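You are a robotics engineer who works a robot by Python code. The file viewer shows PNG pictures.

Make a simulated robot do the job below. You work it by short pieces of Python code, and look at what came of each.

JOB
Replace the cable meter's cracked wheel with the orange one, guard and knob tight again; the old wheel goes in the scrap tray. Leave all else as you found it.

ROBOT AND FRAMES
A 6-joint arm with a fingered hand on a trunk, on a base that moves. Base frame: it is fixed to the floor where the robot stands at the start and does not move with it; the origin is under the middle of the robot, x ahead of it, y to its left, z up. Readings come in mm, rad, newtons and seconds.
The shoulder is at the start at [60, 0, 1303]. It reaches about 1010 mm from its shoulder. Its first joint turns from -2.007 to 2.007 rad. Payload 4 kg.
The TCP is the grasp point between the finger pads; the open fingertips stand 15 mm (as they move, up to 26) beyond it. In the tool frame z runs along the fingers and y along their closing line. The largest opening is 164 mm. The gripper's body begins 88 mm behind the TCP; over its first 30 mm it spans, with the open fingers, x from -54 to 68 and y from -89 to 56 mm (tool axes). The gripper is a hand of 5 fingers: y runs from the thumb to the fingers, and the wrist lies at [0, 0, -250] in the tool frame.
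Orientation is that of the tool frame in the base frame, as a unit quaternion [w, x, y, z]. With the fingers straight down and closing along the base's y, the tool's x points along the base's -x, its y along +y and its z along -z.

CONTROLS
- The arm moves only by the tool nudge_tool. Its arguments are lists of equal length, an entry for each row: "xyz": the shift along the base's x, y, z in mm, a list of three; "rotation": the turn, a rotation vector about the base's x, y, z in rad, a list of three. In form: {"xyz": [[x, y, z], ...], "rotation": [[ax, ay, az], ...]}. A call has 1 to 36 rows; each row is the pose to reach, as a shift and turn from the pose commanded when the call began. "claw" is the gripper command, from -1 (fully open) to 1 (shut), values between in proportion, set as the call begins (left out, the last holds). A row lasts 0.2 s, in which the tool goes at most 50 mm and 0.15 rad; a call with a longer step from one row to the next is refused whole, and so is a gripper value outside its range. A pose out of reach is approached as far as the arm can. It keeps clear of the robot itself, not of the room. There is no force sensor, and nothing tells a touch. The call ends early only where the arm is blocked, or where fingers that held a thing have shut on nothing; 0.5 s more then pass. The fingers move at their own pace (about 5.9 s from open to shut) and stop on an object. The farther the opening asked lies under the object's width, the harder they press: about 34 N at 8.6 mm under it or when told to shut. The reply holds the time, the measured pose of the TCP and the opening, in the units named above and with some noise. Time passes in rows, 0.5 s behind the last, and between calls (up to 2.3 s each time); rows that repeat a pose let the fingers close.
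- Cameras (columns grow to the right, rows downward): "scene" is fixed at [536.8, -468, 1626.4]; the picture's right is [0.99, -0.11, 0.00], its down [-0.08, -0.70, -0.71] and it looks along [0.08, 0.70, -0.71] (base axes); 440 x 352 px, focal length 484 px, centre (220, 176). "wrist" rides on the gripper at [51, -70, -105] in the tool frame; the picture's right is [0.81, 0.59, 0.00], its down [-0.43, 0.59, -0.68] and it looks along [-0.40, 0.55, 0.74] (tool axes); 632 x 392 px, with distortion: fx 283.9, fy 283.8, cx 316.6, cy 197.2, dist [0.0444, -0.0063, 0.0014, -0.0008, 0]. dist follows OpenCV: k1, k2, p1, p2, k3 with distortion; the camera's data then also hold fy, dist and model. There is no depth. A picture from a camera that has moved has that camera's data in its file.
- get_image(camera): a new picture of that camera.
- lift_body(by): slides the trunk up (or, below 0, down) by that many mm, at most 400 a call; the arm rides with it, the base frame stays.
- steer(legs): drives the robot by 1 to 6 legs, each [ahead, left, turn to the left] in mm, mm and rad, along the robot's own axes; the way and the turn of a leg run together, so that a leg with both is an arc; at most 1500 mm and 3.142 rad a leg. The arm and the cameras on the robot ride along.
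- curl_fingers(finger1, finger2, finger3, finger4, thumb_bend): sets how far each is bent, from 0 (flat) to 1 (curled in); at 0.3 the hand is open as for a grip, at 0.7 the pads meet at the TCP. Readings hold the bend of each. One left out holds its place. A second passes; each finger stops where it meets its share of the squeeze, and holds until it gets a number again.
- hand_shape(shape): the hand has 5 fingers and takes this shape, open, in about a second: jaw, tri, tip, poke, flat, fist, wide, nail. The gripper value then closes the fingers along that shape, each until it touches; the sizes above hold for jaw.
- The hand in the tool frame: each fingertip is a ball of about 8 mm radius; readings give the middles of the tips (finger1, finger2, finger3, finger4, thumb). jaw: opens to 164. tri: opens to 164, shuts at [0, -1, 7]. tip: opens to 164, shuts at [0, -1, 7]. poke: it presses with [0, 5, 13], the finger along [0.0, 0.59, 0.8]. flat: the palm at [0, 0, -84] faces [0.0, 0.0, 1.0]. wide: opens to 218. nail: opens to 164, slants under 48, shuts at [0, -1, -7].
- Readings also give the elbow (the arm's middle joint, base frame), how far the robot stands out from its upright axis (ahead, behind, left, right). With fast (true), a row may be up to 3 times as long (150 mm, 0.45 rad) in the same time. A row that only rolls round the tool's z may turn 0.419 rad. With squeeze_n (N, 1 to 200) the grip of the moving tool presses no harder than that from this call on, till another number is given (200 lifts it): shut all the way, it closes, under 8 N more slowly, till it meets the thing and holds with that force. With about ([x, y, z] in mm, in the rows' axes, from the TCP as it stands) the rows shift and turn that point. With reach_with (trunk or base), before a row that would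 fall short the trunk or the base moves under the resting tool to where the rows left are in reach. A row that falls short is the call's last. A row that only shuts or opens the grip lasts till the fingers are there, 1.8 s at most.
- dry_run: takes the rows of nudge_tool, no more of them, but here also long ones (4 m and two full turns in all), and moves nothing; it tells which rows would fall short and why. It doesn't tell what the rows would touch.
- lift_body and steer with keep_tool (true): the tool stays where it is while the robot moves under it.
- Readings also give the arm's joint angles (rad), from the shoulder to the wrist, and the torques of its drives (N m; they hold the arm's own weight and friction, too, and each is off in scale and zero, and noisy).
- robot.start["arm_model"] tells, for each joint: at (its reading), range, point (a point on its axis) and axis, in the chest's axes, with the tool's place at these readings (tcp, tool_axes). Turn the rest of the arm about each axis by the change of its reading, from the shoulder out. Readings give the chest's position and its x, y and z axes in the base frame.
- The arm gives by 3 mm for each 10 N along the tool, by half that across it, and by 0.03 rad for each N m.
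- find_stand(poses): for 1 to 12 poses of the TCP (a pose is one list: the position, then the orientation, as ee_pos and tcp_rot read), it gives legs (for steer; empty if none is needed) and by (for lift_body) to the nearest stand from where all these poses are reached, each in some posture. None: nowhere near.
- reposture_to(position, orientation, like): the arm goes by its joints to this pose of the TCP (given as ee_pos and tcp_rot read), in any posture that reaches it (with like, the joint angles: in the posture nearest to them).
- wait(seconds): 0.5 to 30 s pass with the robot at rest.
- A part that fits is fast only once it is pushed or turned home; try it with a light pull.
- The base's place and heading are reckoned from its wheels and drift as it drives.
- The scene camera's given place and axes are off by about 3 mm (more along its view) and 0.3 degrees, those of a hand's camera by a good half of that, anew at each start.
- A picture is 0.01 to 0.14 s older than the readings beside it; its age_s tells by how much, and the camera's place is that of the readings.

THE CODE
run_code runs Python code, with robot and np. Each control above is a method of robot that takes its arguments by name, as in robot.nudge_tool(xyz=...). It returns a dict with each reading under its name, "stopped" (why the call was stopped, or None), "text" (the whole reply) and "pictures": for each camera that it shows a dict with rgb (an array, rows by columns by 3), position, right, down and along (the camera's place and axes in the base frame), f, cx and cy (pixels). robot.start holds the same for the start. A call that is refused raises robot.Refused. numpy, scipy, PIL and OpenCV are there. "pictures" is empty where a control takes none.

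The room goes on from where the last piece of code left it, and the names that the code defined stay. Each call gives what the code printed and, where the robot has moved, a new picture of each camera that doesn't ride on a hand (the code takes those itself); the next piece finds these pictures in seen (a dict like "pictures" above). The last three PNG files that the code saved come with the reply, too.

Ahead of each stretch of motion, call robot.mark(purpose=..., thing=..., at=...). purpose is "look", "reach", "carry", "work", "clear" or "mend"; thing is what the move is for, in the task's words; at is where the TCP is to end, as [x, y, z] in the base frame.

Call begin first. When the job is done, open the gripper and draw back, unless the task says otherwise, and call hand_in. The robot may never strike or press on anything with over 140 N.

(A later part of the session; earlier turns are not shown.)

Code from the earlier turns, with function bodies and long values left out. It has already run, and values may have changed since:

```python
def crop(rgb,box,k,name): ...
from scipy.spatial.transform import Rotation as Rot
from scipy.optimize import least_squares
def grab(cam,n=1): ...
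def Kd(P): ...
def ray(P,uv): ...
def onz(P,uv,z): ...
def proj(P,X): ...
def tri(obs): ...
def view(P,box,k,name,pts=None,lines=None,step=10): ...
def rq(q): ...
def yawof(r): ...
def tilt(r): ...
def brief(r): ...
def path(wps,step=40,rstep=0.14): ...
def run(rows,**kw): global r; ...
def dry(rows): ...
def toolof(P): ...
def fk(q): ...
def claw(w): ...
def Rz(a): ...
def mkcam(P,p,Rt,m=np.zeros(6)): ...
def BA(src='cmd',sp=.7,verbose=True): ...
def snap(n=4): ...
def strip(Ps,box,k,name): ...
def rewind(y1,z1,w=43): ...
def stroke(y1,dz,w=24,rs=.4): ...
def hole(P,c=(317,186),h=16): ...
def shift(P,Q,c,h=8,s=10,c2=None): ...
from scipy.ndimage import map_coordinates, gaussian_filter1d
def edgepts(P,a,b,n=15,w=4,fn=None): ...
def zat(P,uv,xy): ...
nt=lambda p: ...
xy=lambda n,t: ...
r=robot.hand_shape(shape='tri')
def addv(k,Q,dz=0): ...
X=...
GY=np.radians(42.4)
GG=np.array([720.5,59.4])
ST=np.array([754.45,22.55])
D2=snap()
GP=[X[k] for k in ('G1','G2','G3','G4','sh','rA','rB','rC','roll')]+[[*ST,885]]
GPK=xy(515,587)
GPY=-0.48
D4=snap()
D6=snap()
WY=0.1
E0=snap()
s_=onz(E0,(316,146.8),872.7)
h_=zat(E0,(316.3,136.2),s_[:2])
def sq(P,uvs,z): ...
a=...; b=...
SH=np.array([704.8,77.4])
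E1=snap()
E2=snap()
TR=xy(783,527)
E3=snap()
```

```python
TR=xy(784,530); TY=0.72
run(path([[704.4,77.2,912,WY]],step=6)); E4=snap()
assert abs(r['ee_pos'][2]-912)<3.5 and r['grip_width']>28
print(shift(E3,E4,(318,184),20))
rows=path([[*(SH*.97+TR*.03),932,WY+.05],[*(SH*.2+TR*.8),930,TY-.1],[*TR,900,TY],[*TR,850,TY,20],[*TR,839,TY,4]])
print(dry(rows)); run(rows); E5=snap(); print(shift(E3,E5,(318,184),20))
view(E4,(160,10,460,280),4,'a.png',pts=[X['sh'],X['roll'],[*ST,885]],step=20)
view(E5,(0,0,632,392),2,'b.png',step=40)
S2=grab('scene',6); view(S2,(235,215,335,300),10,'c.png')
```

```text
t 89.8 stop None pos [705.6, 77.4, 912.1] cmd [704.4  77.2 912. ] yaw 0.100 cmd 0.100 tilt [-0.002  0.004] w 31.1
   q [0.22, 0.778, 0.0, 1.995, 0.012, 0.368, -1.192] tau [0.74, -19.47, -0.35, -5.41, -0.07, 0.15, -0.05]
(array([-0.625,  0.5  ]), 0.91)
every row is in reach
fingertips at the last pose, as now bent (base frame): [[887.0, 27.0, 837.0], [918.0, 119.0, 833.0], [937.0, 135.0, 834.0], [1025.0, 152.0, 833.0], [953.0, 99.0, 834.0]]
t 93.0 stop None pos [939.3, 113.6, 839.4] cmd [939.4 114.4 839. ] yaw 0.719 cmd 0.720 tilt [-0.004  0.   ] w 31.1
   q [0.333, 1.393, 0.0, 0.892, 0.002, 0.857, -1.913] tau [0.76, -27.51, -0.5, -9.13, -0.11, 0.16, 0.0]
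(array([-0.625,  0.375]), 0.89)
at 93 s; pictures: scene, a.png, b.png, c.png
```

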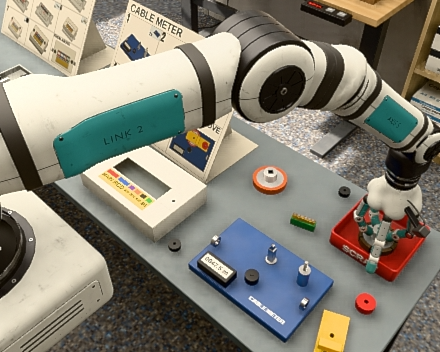

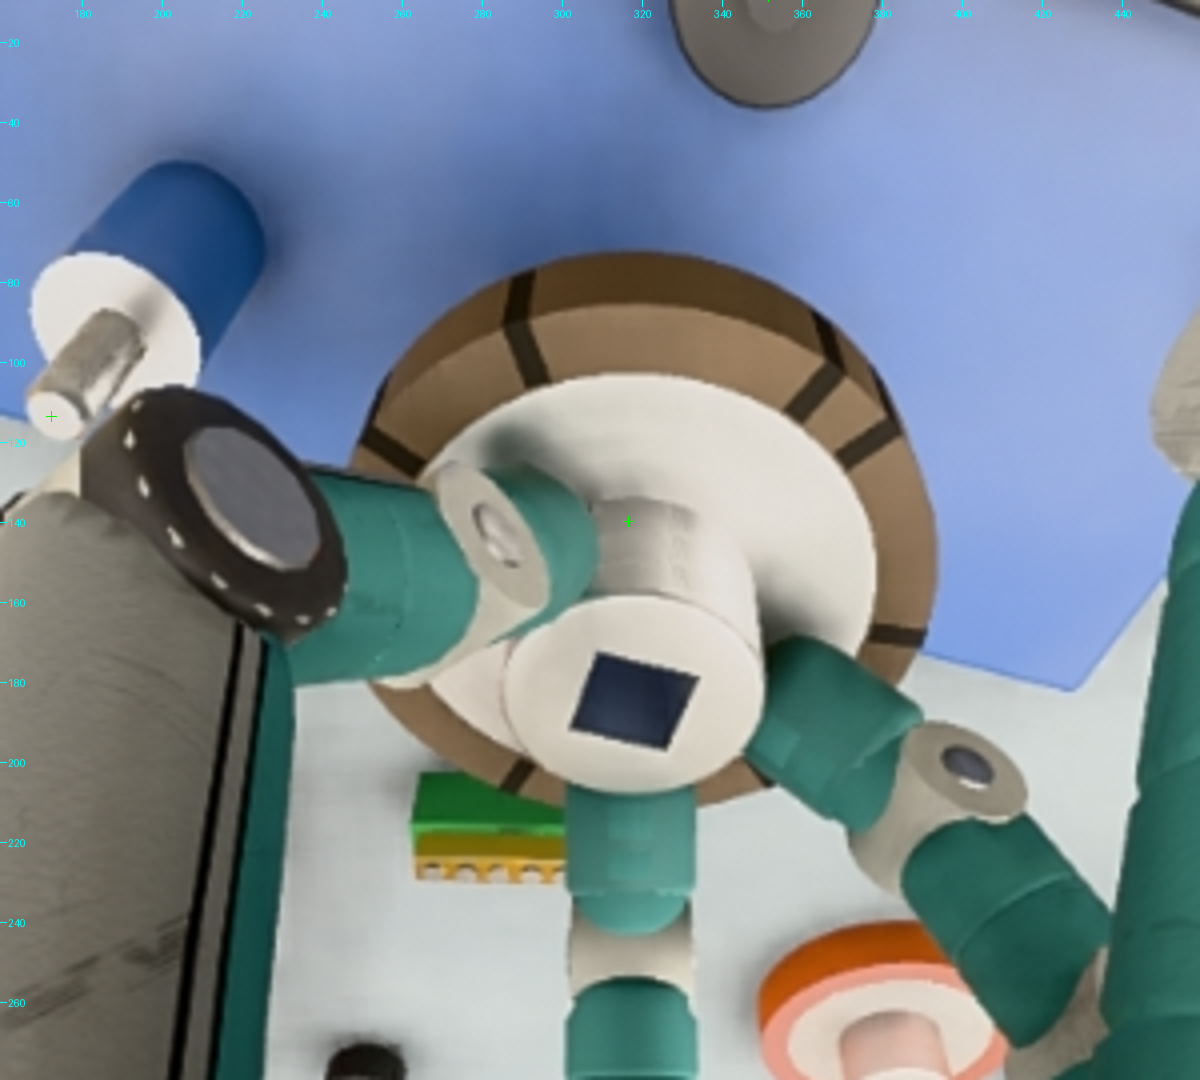

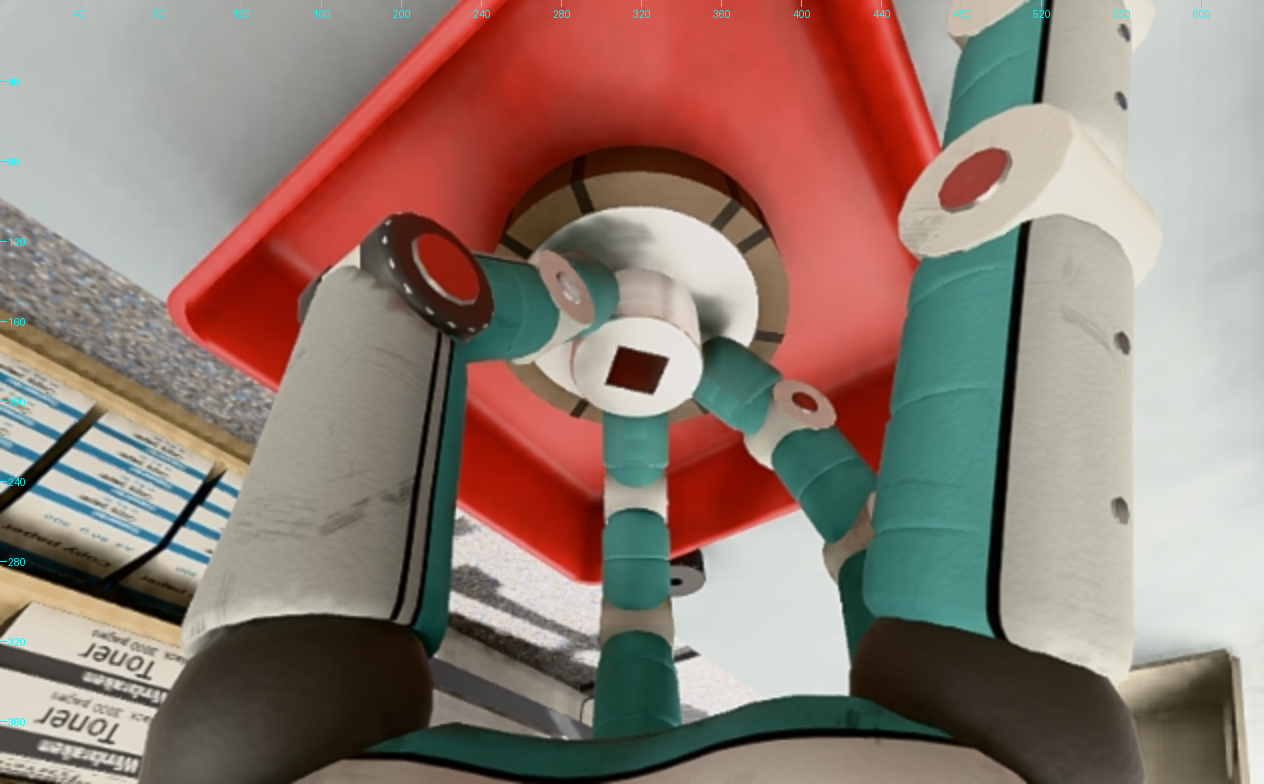

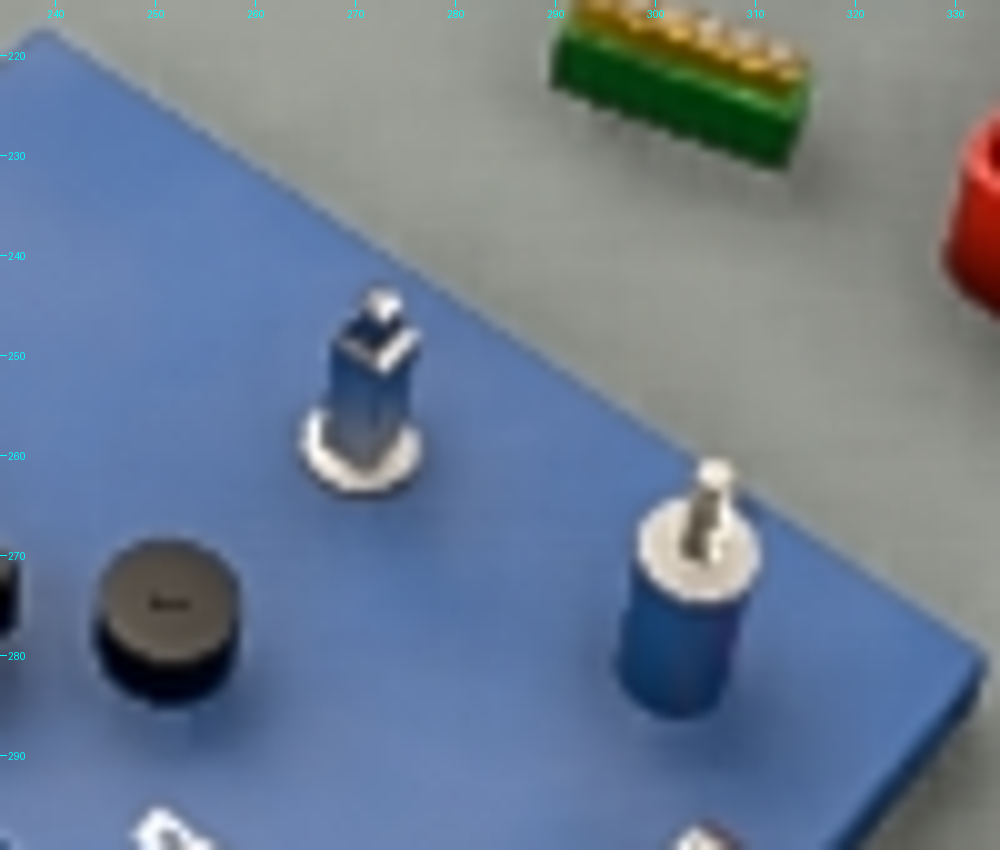

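```python
run([[*TR,837,TY]])
robot.mark(purpose='clear',thing='cracked wheel',at=[*TR,885])
run([[*TR,837,TY]]+path([[*TR,857,TY,10],[*TR,885,TY]]).tolist(),claw=claw(48))
NW=np.array([745.5,305.]); NY=0.76
robot.mark(purpose='reach',thing='orange wheel',at=[*NW,836])
rows=path([[*(TR*.85+NW*.15),900,TY],[*(TR*.15+NW*.85),898,NY],[*NW,878,NY]])
run(rows); N0=snap(); print(toolof(N0['raw'])[0])
view(N0,(0,0,632,392),2,'a.png',step=40)
view(N0,(277,100,357,180),13,'b.png')
```

```text
t 93.6 stop None pos [939.7, 114.6, 839.5] cmd [939.4 114.4 837. ] yaw 0.719 cmd 0.720 tilt [-0.003  0.001] w 31.2
   q [0.333, 1.4, 0.0, 0.88, 0.002, 0.862, -1.913] tau [0.89, -25.66, -0.23, -8.1, -0.23, 0.04, 0.05]
t 95.9 stop None pos [939.8, 115.5, 884.8] cmd [939.4 114.4 885. ] yaw 0.719 cmd 0.720 tilt [-0.003  0.001] w 48.4
   q [0.333, 1.29, 0.0, 0.97, 0.002, 0.881, -1.913] tau [0.46, -26.43, -0.3, -8.39, -0.13, 0.16, 0.03]
t 98.3 stop None pos [743.5, 305.9, 880.1] cmd [745.5 305.  878. ] yaw 0.754 cmd 0.760 tilt [-0.001  0.002] w 48.5
   q [-0.075, 1.141, 0.0, 1.3, 0.003, 0.698, -1.543] tau [0.74, -25.09, -0.43, -7.15, -0.01, 0.04, 0.0]
[743.766 307.197 879.066]
at 98 s; pictures: scene, a.png, b.png
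```

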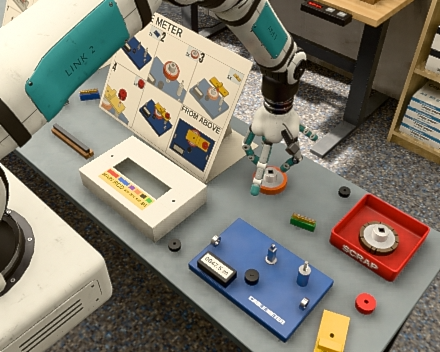

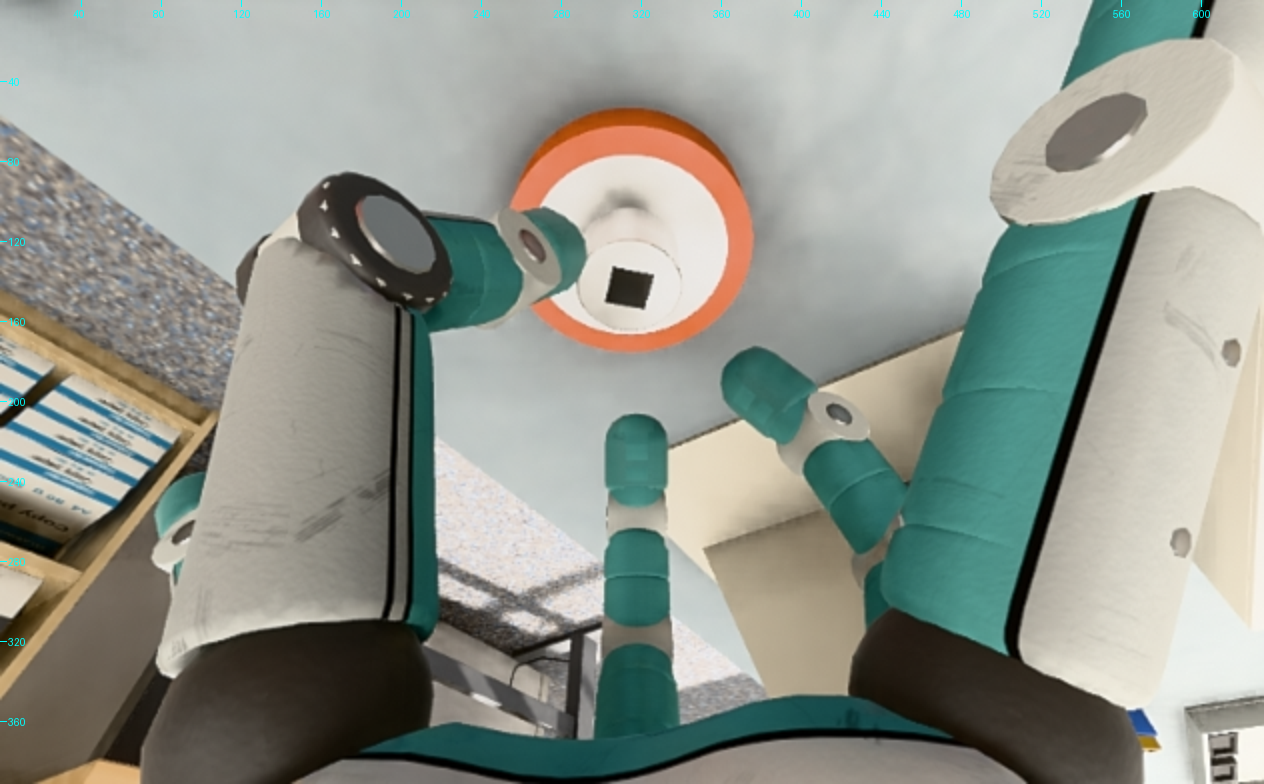

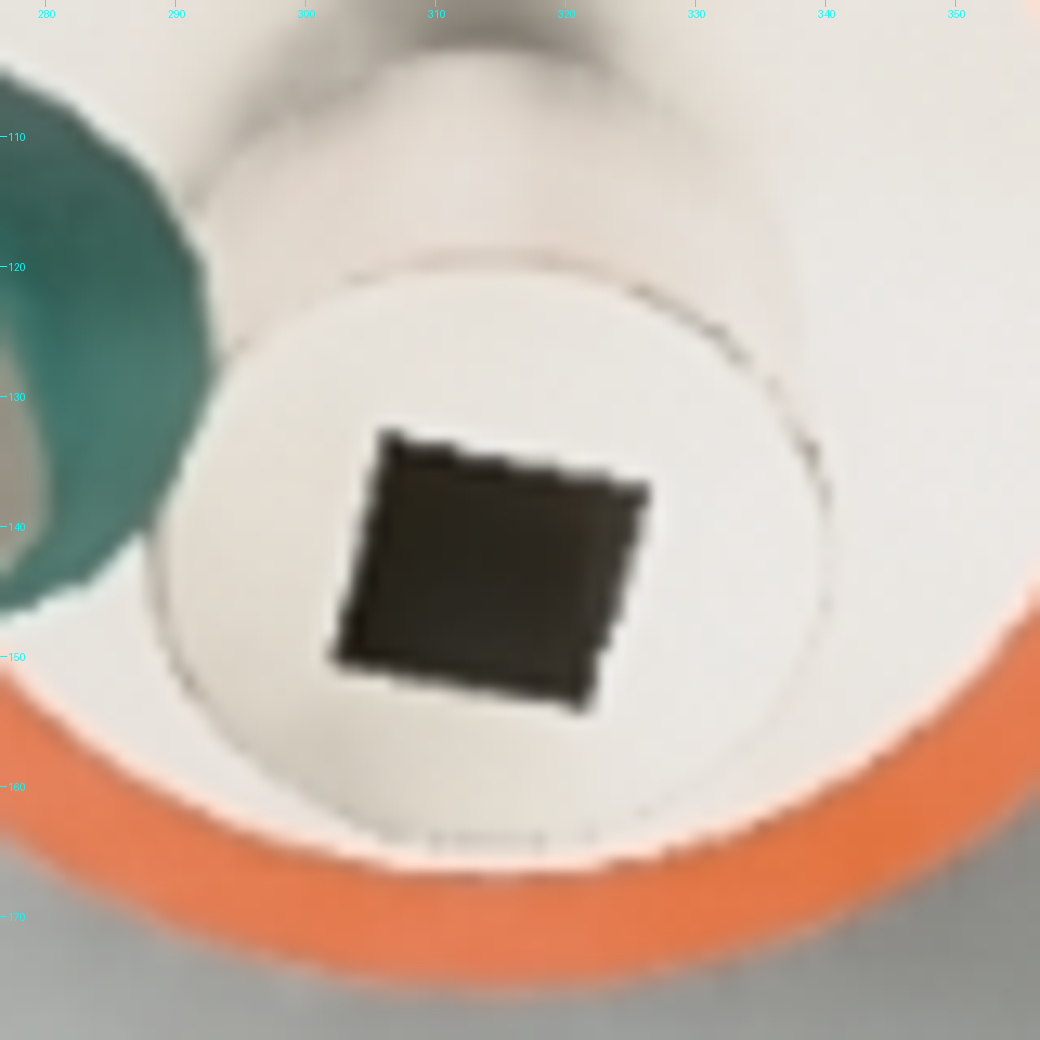

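```python
def sqfit(P,uvs,z):
    uvs=np.array(uvs,float); pts=[]
    for i in range(4):
        a,b=uvs[i-1],uvs[i]; e=edgepts(P,a+(b-a)*.12,a+(b-a)*.88,n=25,w=2.5); pts.append(np.array([onz(P,uv,z)[:2] for uv in e]))
    c=np.mean([p.mean(0) for p in pts],0); an=[np.arctan2(*(p.mean(0)-c)[::-1]) for p in pts]; k=[round((a-an[0])/(np.pi/2)) for a in an]
    f=lambda x:np.concatenate([(p-x[:2])@[np.cos(x[2]+j*np.pi/2),np.sin(x[2]+j*np.pi/2)]-x[3] for p,j in zip(pts,k)])
    s=least_squares(f,[*c,an[0],6.3]); return s.x[:2],np.degrees(s.x[2])%90,2*s.x[3],s.fun.std()
def circpts(P,c,rad,angs,w=3):
    out=[];s=np.arange(-w,w+.01,.1); im=P['rgb'].astype(float)
    for a in angs:
        d=np.array([np.cos(a),np.sin(a),0]); p0,p1=proj(P,[c+rad*d,c+(rad+1)*d]); nr=(p1-p0)/np.linalg.norm(p1-p0); q=p0+s[:,None]*nr
        pr=np.array([map_coordinates(im[...,k],[q[:,1],q[:,0]],order=1,mode='nearest') for k in range(3)])
        g=np.linalg.norm(gaussian_filter1d(pr,7,axis=1,order=1,mode='nearest'),axis=0); out.append(q[g.argmax()])
    return np.array(out)
def circfit(P,c,rad,angs=np.linspace(0,2*np.pi,90,endpoint=False)):
    c=np.array(c,float)
    for w in (4,2):
        q=np.array([onz(P,uv,c[2])[:2] for uv in circpts(P,c,rad,angs,w)])
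        s=least_squares(lambda x:np.linalg.norm(q-x[:2],axis=1)-x[2],[*c[:2],rad],loss='cauchy',f_scale=.15); c[:2]=s.x[:2]; rad=s.x[2]
    return c,2*rad,np.median(abs(s.fun))
print('old on shaft',circfit(E0,[*SH,841],39.6),circfit(E0,[*SH,841],31.5))
print('old in hand',sqfit(E4,[(308.7,172.5),(334,178.7),(326.3,197),(302,191.5)],913.5),sqfit(E5,[(308.7,172.5),(334,178.7),(326.3,197),(302,191.5)],840.5))
for z in (835,837,839):
    s_=sqfit(N0,[(305.8,132.5),(326.7,136.7),(321.7,154.3),(301.8,150.7)],z); print(z,s_,circfit(N0,[*s_[0],z-20.2],39.6))
```

```text
old on shaft (array([704.988,  77.553, 841.   ]), np.float64(79.10170167381871), np.float64(0.08730361579617352)) (array([704.896,  77.516, 841.   ]), np.float64(63.559767113854384), np.float64(0.10467117419774397))
old in hand (array([704.381,  77.489]), np.float64(42.42989785199289), np.float64(12.412433364214644), np.float64(0.059905448925721264)) (array([939.164, 114.482]), np.float64(78.31360305445956), np.float64(12.338691675664576), np.float64(0.05399847276894854))
835 (array([746.573, 310.39 ]), np.float64(84.62964859184525), np.float64(12.412386547898981), np.float64(0.07365965122169559)) (array([746.526, 310.461, 814.8  ]), np.float64(79.9827295797398), np.float64(0.05307849862780145))
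837 (array([746.716, 309.146]), np.float64(84.6296485921901), np.float64(12.24448717616022), np.float64(0.07266327481052995)) (array([746.653, 309.365, 816.8  ]), np.float64(79.03599781533069), np.float64(0.05516661291519753))
839 (array([746.859, 307.902]), np.float64(84.62964859369748), np.float64(12.076587804421262), np.float64(0.0716668983993629)) (array([746.784, 308.265, 818.8  ]), np.float64(78.09176708904036), np.float64(0.047476348785149725))
at 98 s; pictures: none, as the robot has not moved
```

```python
NW=np.array([746.4,309.6]); NY=0.8365
run(path([[*NW,857,NY],[*NW,836,NY]],step=11),claw=claw(42)); N1=snap()
sq0=[(308.7,172.5),(334,178.7),(326.3,197),(302,191.5)]
d,_=shift(E4,N1,(318,184),16); print(d,_, sqfit(N1,np.array(sq0)+d,837))
assert np.abs(d).max()<4
run([[*NW,836,NY]],claw=claw(16),squeeze_n=24); print(r['fingertips'])
robot.mark(purpose='carry',thing='orange wheel',at=[*SH,860])
run(path([[*NW,852,NY,8],[*(NW*.95+SH*.05),890,NY-.1],[*(NW*.75+SH*.25),925,NY-.3],[*(NW*.1+SH*.9),930,WY+.05],[704.4,77.2,924,WY],[704.4,77.2,912,WY,6]])); N2=snap()
d,_=shift(E4,N2,(318,184),16); print(d,_, sqfit(N2,np.array(sq0)+d,913.5))
an=np.radians(np.arange(140,265,2))
print(circfit(E4,[704.4,77.2,893.3],39.6,an),circfit(N2,[704.4,77.2,893.3],39.6,an))
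print('bg',shift(E4,N2,(190,80),12),shift(E4,N2,(352,28),14),shift(E4,N2,(426,178),8))
view(N2,(160,10,460,280),4,'a.png',pts=[X['sh'],X['roll'],[*ST,885]],step=20)
```

```text
t 99.6 stop None pos [745.9, 309.5, 836.5] cmd [746.4 309.6 836. ] yaw 0.830 cmd 0.837 tilt [-0.003 -0.003] w 40.5
   q [-0.077, 1.251, 0.0, 1.206, 0.002, 0.688, -1.614] tau [0.21, -26.11, -0.23, -7.09, -0.09, 0.05, 0.13]
[2.875 0.125] 0.98 (array([744.671, 310.   ]), np.float64(84.33844294769534), np.float64(12.284289817542515), np.float64(0.05029407088595312))
t 101.6 stop None pos [746.4, 309.2, 836.6] cmd [746.4 309.6 836. ] yaw 0.830 cmd 0.837 tilt [-0.003 -0.003] w 26.1
   q [-0.077, 1.25, 0.0, 1.206, 0.002, 0.688, -1.616] tau [0.63, -27.04, -0.35, -7.74, -0.19, 0.11, 0.06]
[[99.9, -33.1, -0.3], [12.7, 17.8, 7.1], [-11.8, 17.4, 6.4], [-96.2, -31.5, 2.4], [0.2, -20.2, 5.7]]
t 105.3 stop None pos [704.5, 76.6, 911.3] cmd [704.4  77.2 912. ] yaw 0.102 cmd 0.100 tilt [ 0.    -0.006] w 26.4
   q [0.215, 0.778, 0.0, 1.995, -0.01, 0.37, -1.168] tau [0.96, -19.3, -0.17, -5.39, -0.15, 0.11, 0.0]
[1.375 0.   ] 0.99 (array([703.758,  77.828]), np.float64(43.56283060249342), np.float64(12.33074402085281), np.float64(0.05347420555130498))
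(array([704.506,  77.909, 893.3  ]), np.float64(79.72677354488545), np.float64(0.05851750056311289)) (array([703.333,  77.244, 893.3  ]), np.float64(77.27648928368185), np.float64(0.04028957483404838))
bg (array([1.75 , 0.875]), 1.0) (array([1.   , 1.625]), 0.99) (array([0.625, 1.75 ]), 0.99)
at 105 s; pictures: scene, a.png
```

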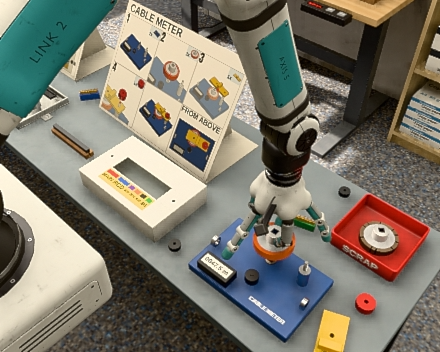

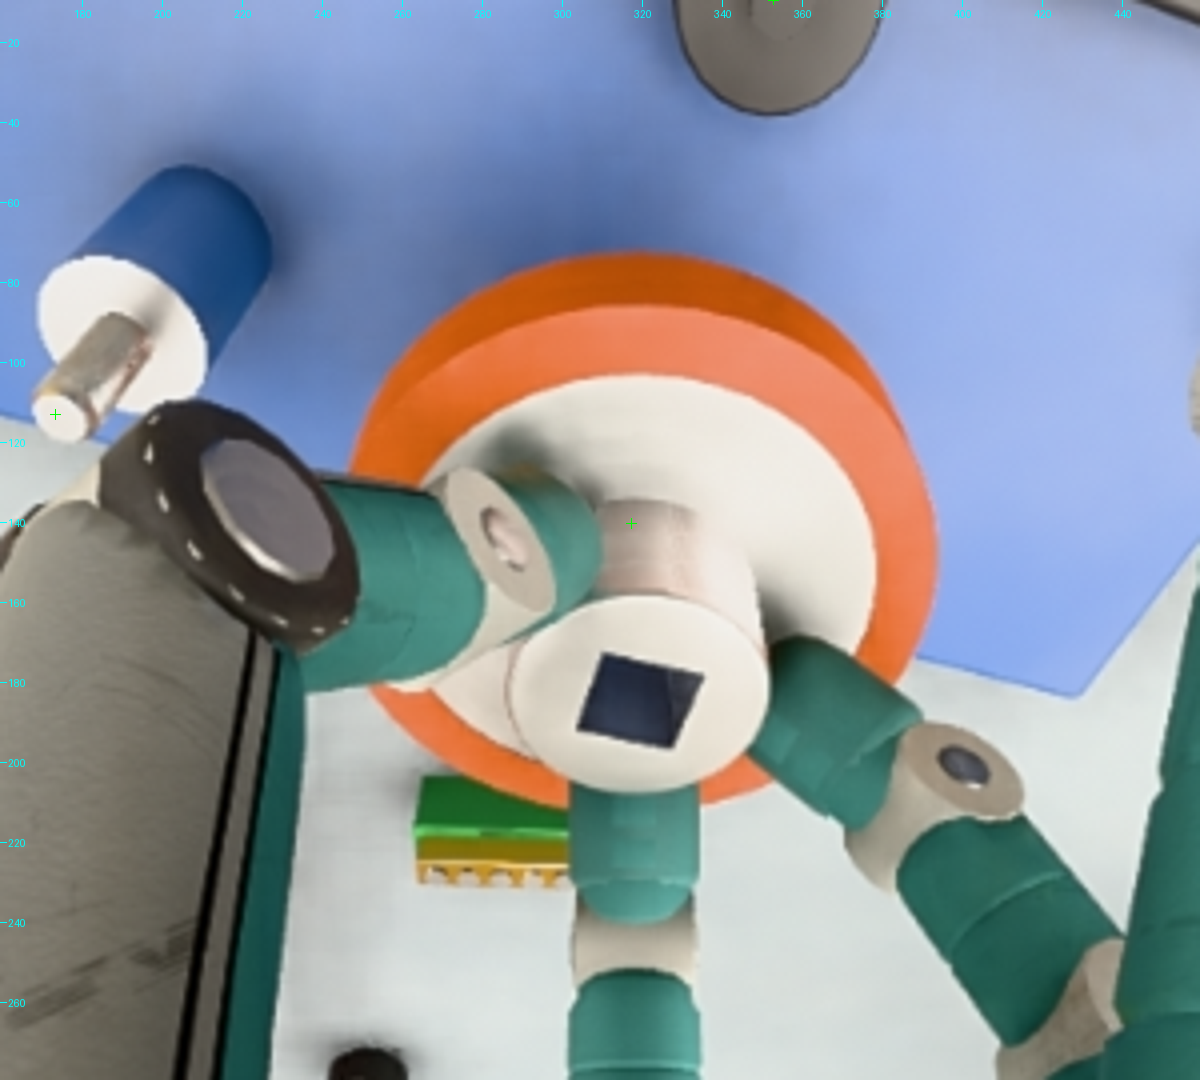

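```python
def edge_at(P,p0,nr,w):
    s=np.arange(-w,w+.01,.1); im=P['rgb'].astype(float); q=p0+s[:,None]*nr
    pr=np.array([map_coordinates(im[...,k],[q[:,1],q[:,0]],order=1,mode='nearest') for k in range(3)])
    g=np.linalg.norm(gaussian_filter1d(pr,7,axis=1,order=1,mode='nearest'),axis=0); return q[g.argmax()],g.max()
def fitpose(P,M,N,x0,ws=(3,2,1.5),thr=1.0,free=range(6)):
    x=np.array(x0,float); free=list(free)
    T=lambda x,M:(Rot.from_rotvec([x[3],x[4],0]).as_matrix()@Rz(x[5])@M.T).T+x[:3]
    for w in ws:
        p0=proj(P,T(x,M)); tg=np.cross([0,0,1],N); p1=proj(P,T(x,M+.3*tg))-p0; nr=np.c_[p1[:,1],-p1[:,0]]; nr/=np.linalg.norm(nr,axis=1)[:,None]
        e=[edge_at(P,a,b,w) for a,b in zip(p0,nr)]; q=np.array([a for a,b in e]); ok=np.array([b>thr for a,b in e])&(p0[:,1]>4)
        def f(y):
            z=x.copy(); z[free]=y; return ((proj(P,T(z,M))-q)*nr).sum(1)[ok]
        s=least_squares(f,x[free],loss='cauchy',f_scale=.25,x_scale='jac'); x[free]=s.x
    return x,np.median(abs(s.fun)),lambda M:T(x,np.atleast_2d(M))
def wheelmodel(camaz,yaw):
    M=[];N=[]
    for rad,z,an in [(39.55,-20.2,np.r_[-68:125:2]),(31.75,-20.2,np.r_[-68:100:3]),(39.55,-33.9,np.r_[-50:50:4])]:
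        for a in np.radians(an):
            a=camaz-a-yaw; d=np.array([np.cos(a),np.sin(a),0]); M.append(rad*d+[0,0,z]); N.append(d)
    for k in range(4):
        d=Rz(k*np.pi/2)[:,0]; t=Rz(k*np.pi/2)[:,1]
        for s in np.linspace(-5,5,16): M.append(6.17*d+s*t); N.append(d)
    return np.array(M),np.array(N)
for nm,P,c,yw in [('E0',E0,[*SH,861.2],42.4),('E1',E1,[*SH,861],42.4),('E3',E3,[*SH,869.3],42.4),('E4',E4,[704.4,77.4,913.5],42.4),('N1',N1,[744.7,310,837],84.3),('N2',N2,[704,77.8,913.5],43.5)]:
    M,N=wheelmodel(np.radians(234)+P['yaw'],np.radians(yw)); x,e,T=fitpose(P,M,N,[*c,0,0,np.radians(yw)]); print(nm,x[:3],np.degrees(x[3:]),e,'bottom',T([0,0,-34]))
```

```text
E0 [705.054  77.615 860.879] [-0.34   0.487 43.639] 0.13003424586463463 bottom [[704.765  77.413 826.881]]
E1 [704.613  77.778 860.615] [-1.11   0.932 44.702] 0.20562217367313093 bottom [[704.06   77.12  826.626]]
E3 [704.524  77.795 869.344] [-0.738  1.253 43.259] 0.16419062502879017 bottom [[703.781  77.358 835.355]]
E4 [704.539  77.7   913.36 ] [-0.771  1.337 42.821] 0.19714241110567976 bottom [[703.746  77.243 879.372]]
N1 [744.529 310.766 836.176] [-0.955 -0.188 84.407] 0.1055876790016699 bottom [[744.641 310.199 802.181]]
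N2 [704.077  78.306 912.986] [-2.055 -0.168 43.219] 0.11542925638284976 bottom [[704.177  77.087 879.008]]
at 105 s; pictures: none, as the robot has not moved
```

```python
IY=0.088; IP=np.array([704.5,77.1])
run(path([[*IP,897,IY,5],[*IP,886,IY,2.5]])); N3=snap()
M,N=wheelmodel(np.radians(234)+N3['yaw'],np.radians(42.5)); x,e,T=fitpose(N3,M,N,[704.2,77.8,887.3,0,0,np.radians(42.5)]); print(x[:3],np.degrees(x[3:]),e,'bottom',T([0,0,-34]),shift(N2,N3,(319,184),16))
view(N3,(160,10,460,280),4,'a.png',pts=[X['sh'],X['roll'],[*ST,885]],step=20)
```

```text
t 107.5 stop None pos [702.8, 76.5, 886.3] cmd [704.5  77.1 886. ] yaw 0.088 cmd 0.088 tilt [-0.002  0.002] w 26.5
   q [0.218, 0.848, 0.0, 1.963, 0.009, 0.33, -1.175] tau [1.04, -20.31, -0.31, -5.12, -0.13, -0.27, 0.0]
[704.278  78.279 886.934] [-1.447  0.945 42.525] 0.1113278652401962 bottom [[703.718  77.42  852.949]] (array([-0.125,  0.125]), 0.99)
at 108 s; pictures: scene, a.png
```

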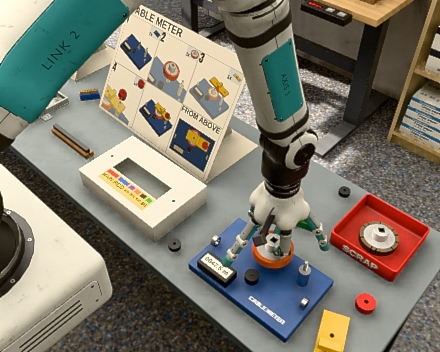

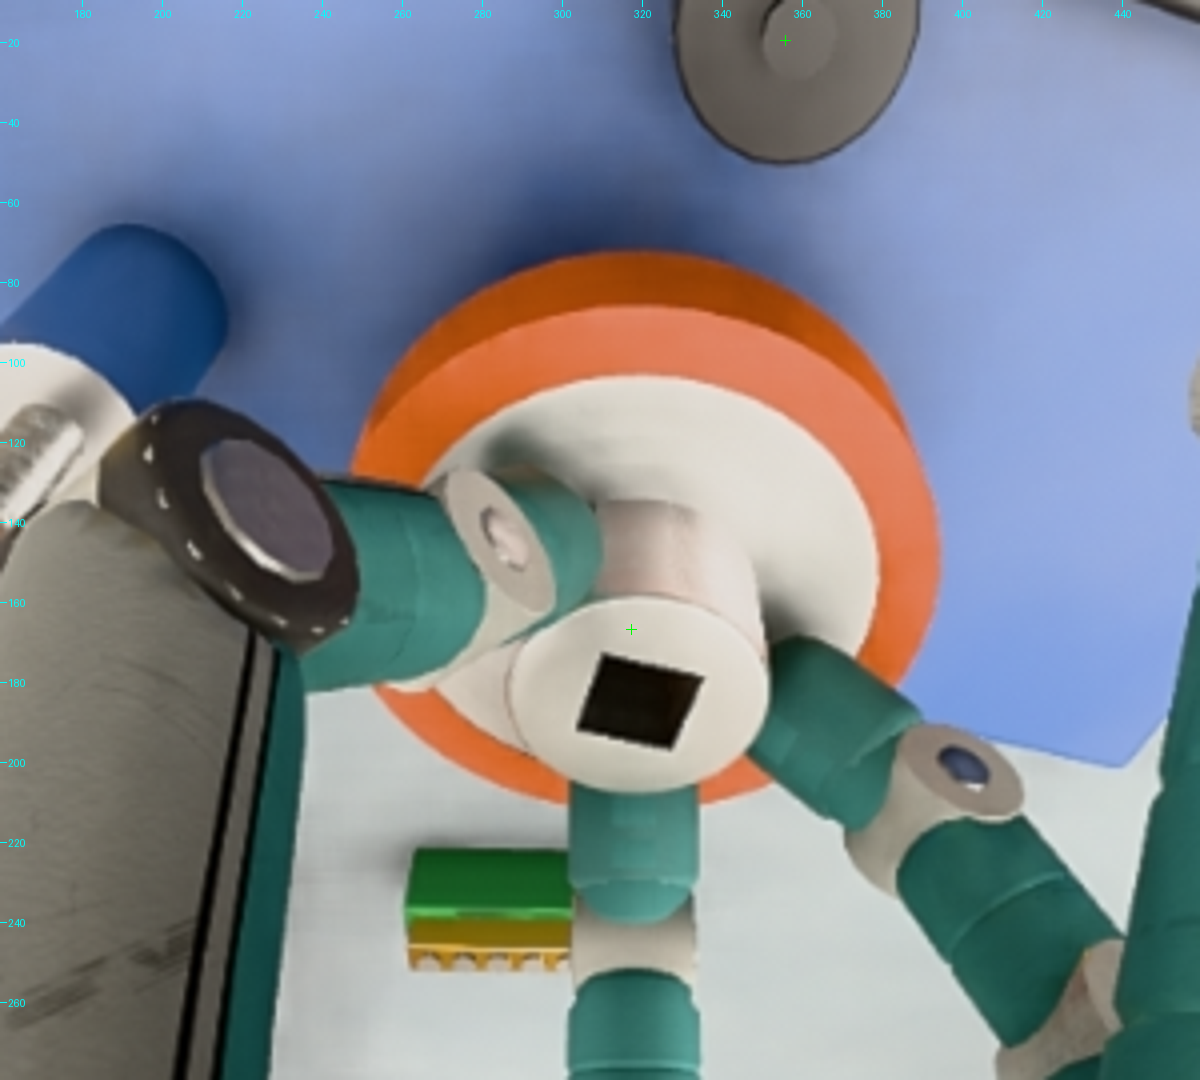

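```python
IP=np.array([704.3,77.0])
robot.mark(purpose='work',thing='orange wheel',at=[*IP,857])
run(path([[*IP,864,IY,4.5],[*IP,856,IY,2.7]])); N4=snap()
print(toolof(N4['raw'])[0],shift(N2,N4,(319,184),16))
strip([E1,N4],(272,130,362,225),6.5,'a.png')
```

```text
t 109.4 stop None pos [705.1, 78.3, 858.7] cmd [704.3  77.  856. ] yaw 0.088 cmd 0.088 tilt [-0.     0.004] w 26.5
   q [0.22, 0.92, 0.0, 1.929, 0.014, 0.29, -1.18] tau [0.93, -17.34, -0.42, -4.86, -0.12, -0.39, -0.04]
[706.252  77.228 857.48 ] (array([-0.5,  0.5]), 0.82)
at 109 s; pictures: scene, a.png
```

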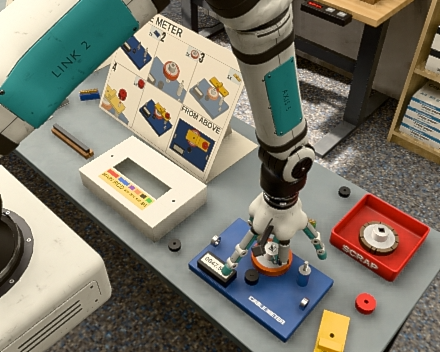

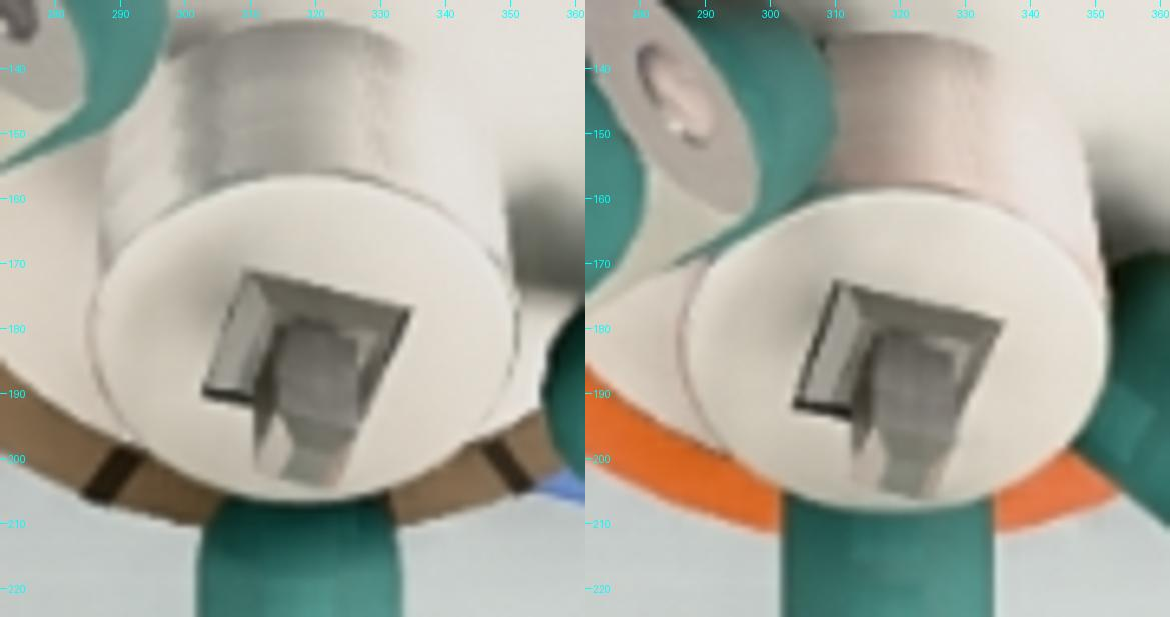

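```python
robot.mark(purpose='clear',thing='orange wheel',at=[*IP,905])
run([[*IP,856,IY]]+path([[*IP,880,IY,12],[*IP,905,IY]]).tolist(),claw=claw(44)); N5=snap()
M,N=wheelmodel(np.radians(234)+N5['yaw'],np.radians(42.5)); x,e,T=fitpose(N5,M,N,[*SH,861,0,0,np.radians(42.5)]); print(x[:3],np.degrees(x[3:]),e)
strip([E0,N5],(277,95,357,175),7.5,'a.png')
assert abs(x[2]-861)<2.5
robot.mark(purpose='reach',thing='guard',at=[*GPK,825])
run(path([[*(IP*.85+GPK*.15),922,IY-.1],[*(IP*.2+GPK*.8),915,GPY+.14],[*GPK,885,GPY],[*GPK,852,GPY]]),claw=claw(30)); G0=snap()
view(G0,(160,10,460,280),4,'b.png',step=20)
```

```text
t 111.7 stop None pos [704.2, 77.7, 905.1] cmd [704.3  77.  905. ] yaw 0.088 cmd 0.088 tilt [-0.     0.002] w 45.2
   q [0.218, 0.796, 0.0, 1.99, 0.005, 0.354, -1.169] tau [0.01, -18.65, -0.39, -4.85, -0.15, 0.2, 0.05]
[705.208  78.044 860.289] [-0.204  0.556 43.723] 0.10890551852821326
t 113.8 stop None pos [773.7, -105.5, 851.6] cmd [ 773.8 -105.1  852. ] yaw -0.478 cmd -0.480 tilt [-0.003  0.003] w 29.9
   q [0.639, 0.953, 0.0, 1.869, 0.007, 0.321, -1.028] tau [0.42, -20.7, -0.49, -3.85, -0.16, 0.08, 0.08]
at 114 s; pictures: scene, a.png, b.png
```

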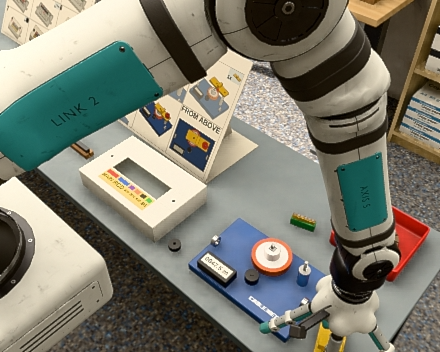

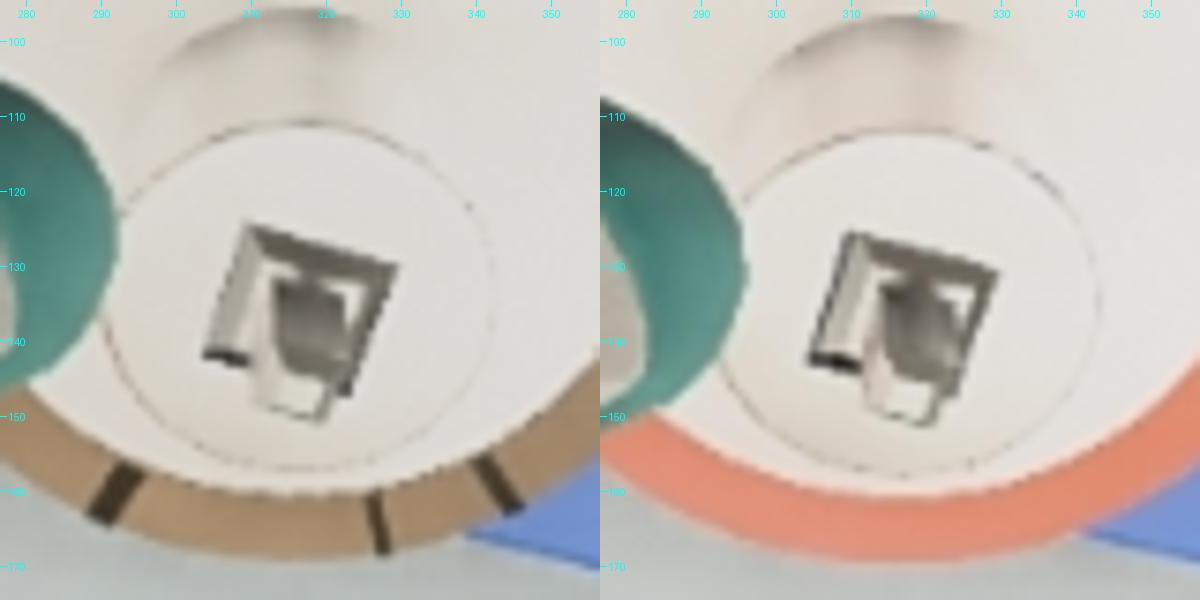

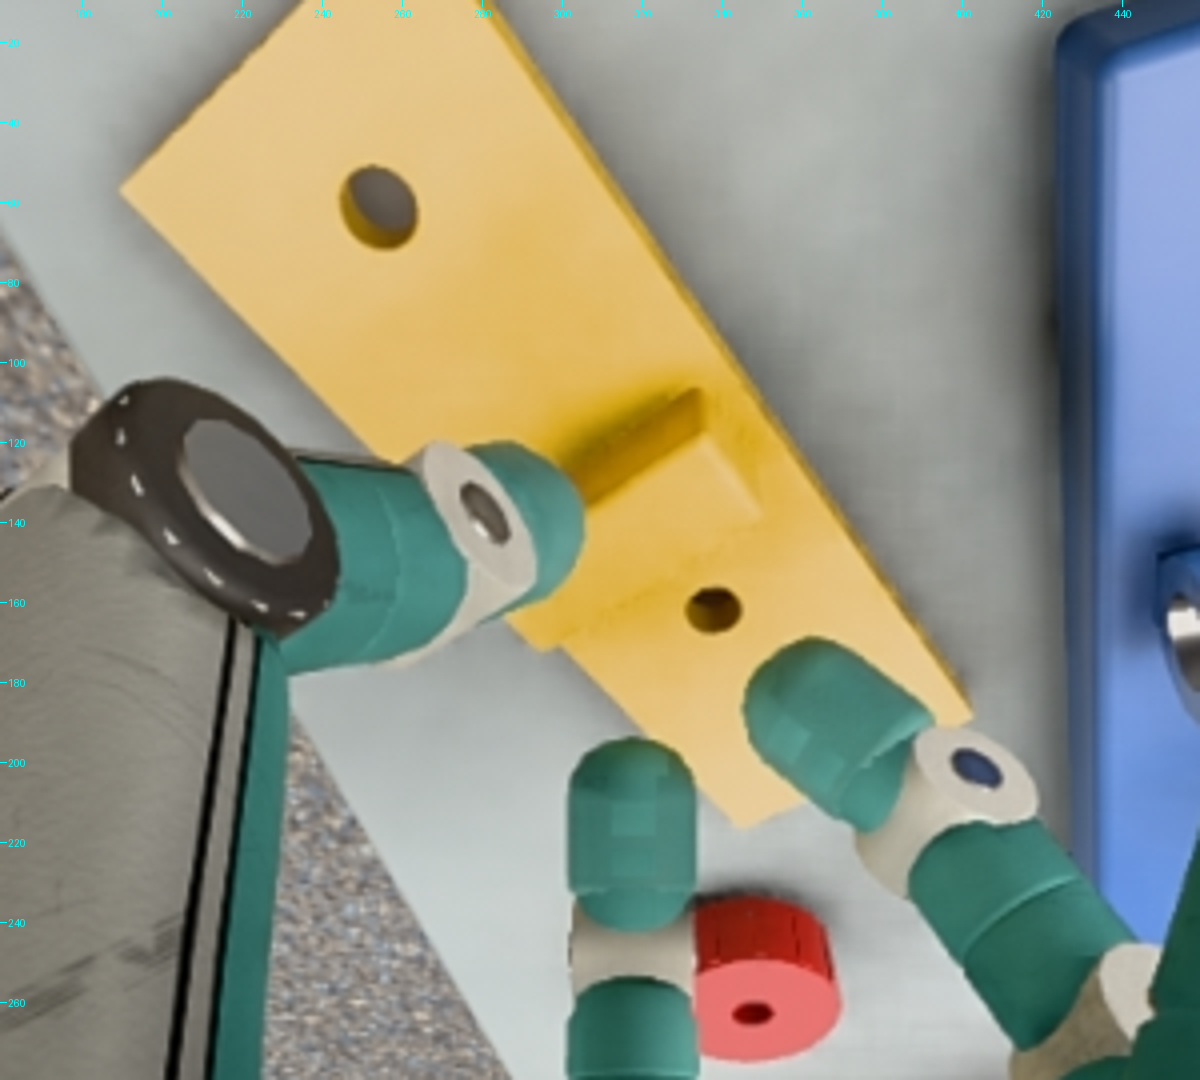

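```python
hs_=onz(G0,(254.2,61),808.5); hh_=onz(G0,(337.8,161.7),808.5); print(hs_,hh_,np.linalg.norm(hs_-hh_),np.arctan2(*(hh_-hs_)[1::-1])-np.pi/2, hs_+(hh_-hs_)*50.1/74.2)
run(path([[*GPK,824.7,GPY]],step=9),claw=claw(29)); G1=snap()
print(shift(D2,G1,(176,81),8),shift(D2,G1,(349,244),6))
run([[*GPK,824.7,GPY]],claw=claw(3),squeeze_n=20)
robot.mark(purpose='carry',thing='guard',at=[*GG,885])
run(path([[*GPK,840,GPY,8],[*GPK,885,GPY+.1,25],[*(GG*.1+GPK*.9),918,GPY+.25],[*(GG*.93+GPK*.07),925,GY-.1],[*GG,920,GY],[*GG,913,GY]],rstep=.148)); G2=snap()
print(shift(D4,G2,(173,81),8),shift(D4,G2,(349,246),6),shift(D4,G2,(294,204),6))
print('bg',shift(D4,G2,(418,86),24),shift(D4,G2,(168,18),8),shift(D4,G2,(440,196),10))
view(G2,(160,10,460,280),4,'a.png',pts=GP,step=20)
```

```text
[ 750.495 -151.108  808.5  ] [784.302 -84.916 808.5  ] 74.3256037345741 -0.47220797200741504 [ 773.321 -106.415  808.5  ]
t 115.0 stop None pos [774.5, -105.2, 825.2] cmd [ 773.8 -105.1  824.7] yaw -0.478 cmd -0.480 tilt [-0.003  0.003] w 28.4
   q [0.639, 1.025, 0.0, 1.829, 0.007, 0.288, -1.028] tau [0.06, -21.14, -0.35, -3.61, -0.17, 0.06, 0.05]
(array([-3.625, -2.625]), 0.88) (array([-0.25,  0.  ]), 0.74)
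t 116.5 stop None pos [774.2, -105.2, 824.9] cmd [ 773.8 -105.1  824.7] yaw -0.472 cmd -0.480 tilt [-0.002  0.   ] w 13.5
   q [0.639, 1.026, 0.0, 1.829, 0.005, 0.288, -1.028] tau [0.1, -21.79, -0.54, -4.43, -0.16, 0.19, 0.05]
t 119.8 stop None pos [719.5, 58.8, 913.9] cmd [720.5  59.4 913. ] yaw 0.739 cmd 0.740 tilt [-0.004 -0.001] w 13.1
   q [0.267, 0.785, 0.0, 1.972, 0.003, 0.387, -1.871] tau [0.81, -20.13, -0.15, -4.78, 0.0, 0.01, -0.05]
(array([ 0.625, -0.875]), 1.0) (array([1., 0.]), 1.0) (array([-0.625, -0.875]), 1.0)
bg (array([ 0.125, -1.5  ]), 1.0) (array([-0.125, -1.125]), 1.0) (array([ 0.375, -1.125]), 0.99)
at 120 s; pictures: scene, a.png
```

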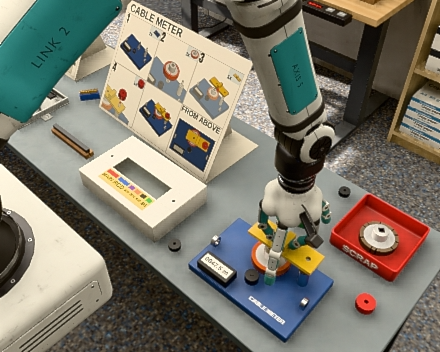

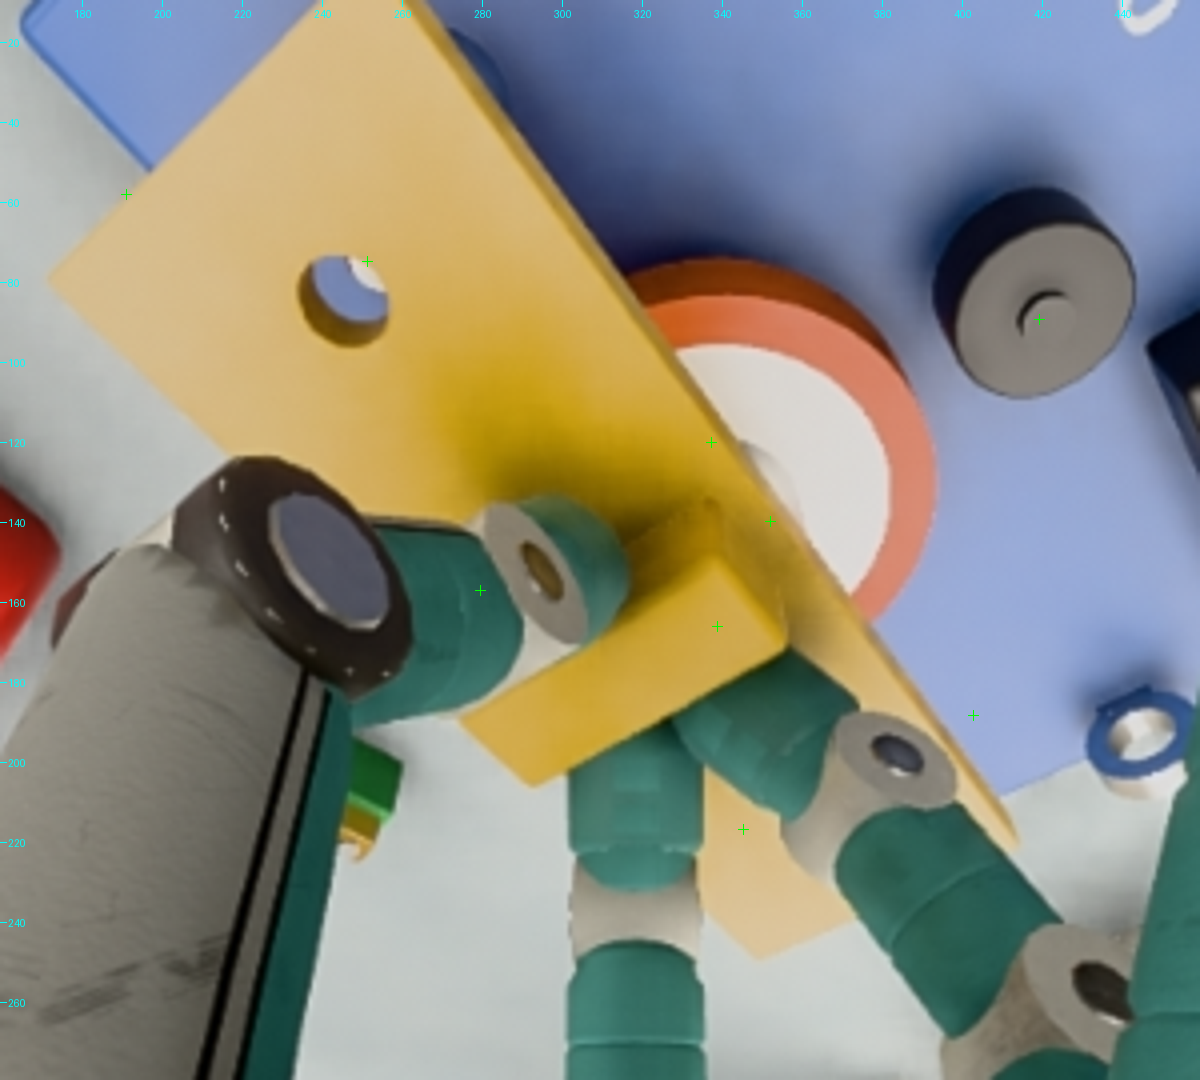

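```python
G_=GG+[-.4,0]
run(path([[*G_,899,GY]],step=3)); G3=snap()
a,_=shift(G2,G3,(173,81),8); b,_=shift(G2,G3,(349,246),6); print(a,b)
view(G3,(160,10,460,280),4,'a.png',pts=GP,step=20)
assert np.abs(a).max()<2.5 and r['joint torques'][1]<-18.5
run(path([[*G_,887,GY]],step=3)); G4=snap()
print(shift(G2,G4,(173,81),8),shift(G2,G4,(349,246),6))
view(G4,(160,10,460,280),4,'b.png',pts=GP,step=20)
```

```text
t 121.3 stop None pos [720.0, 59.4, 900.3] cmd [720.1  59.4 899. ] yaw 0.741 cmd 0.740 tilt [-0.004 -0.001] w 13.9
   q [0.267, 0.82, 0.0, 1.962, 0.005, 0.363, -1.871] tau [0.24, -20.59, -0.34, -4.75, -0.1, 0.07, 0.04]
[-0.25   0.375] [0.75  0.875]
t 122.4 stop None pos [720.4, 59.4, 887.2] cmd [720.1  59.4 887. ] yaw 0.741 cmd 0.740 tilt [-0.004 -0.001] w 13.0
   q [0.269, 0.852, 0.0, 1.946, 0.005, 0.346, -1.871] tau [0.61, -20.95, -0.23, -5.14, -0.11, -0.03, 0.01]
(array([-1.125,  0.625]), 0.93) (array([ 0.625, -0.375]), 1.0)
at 122 s; pictures: scene, a.png, b.png
```

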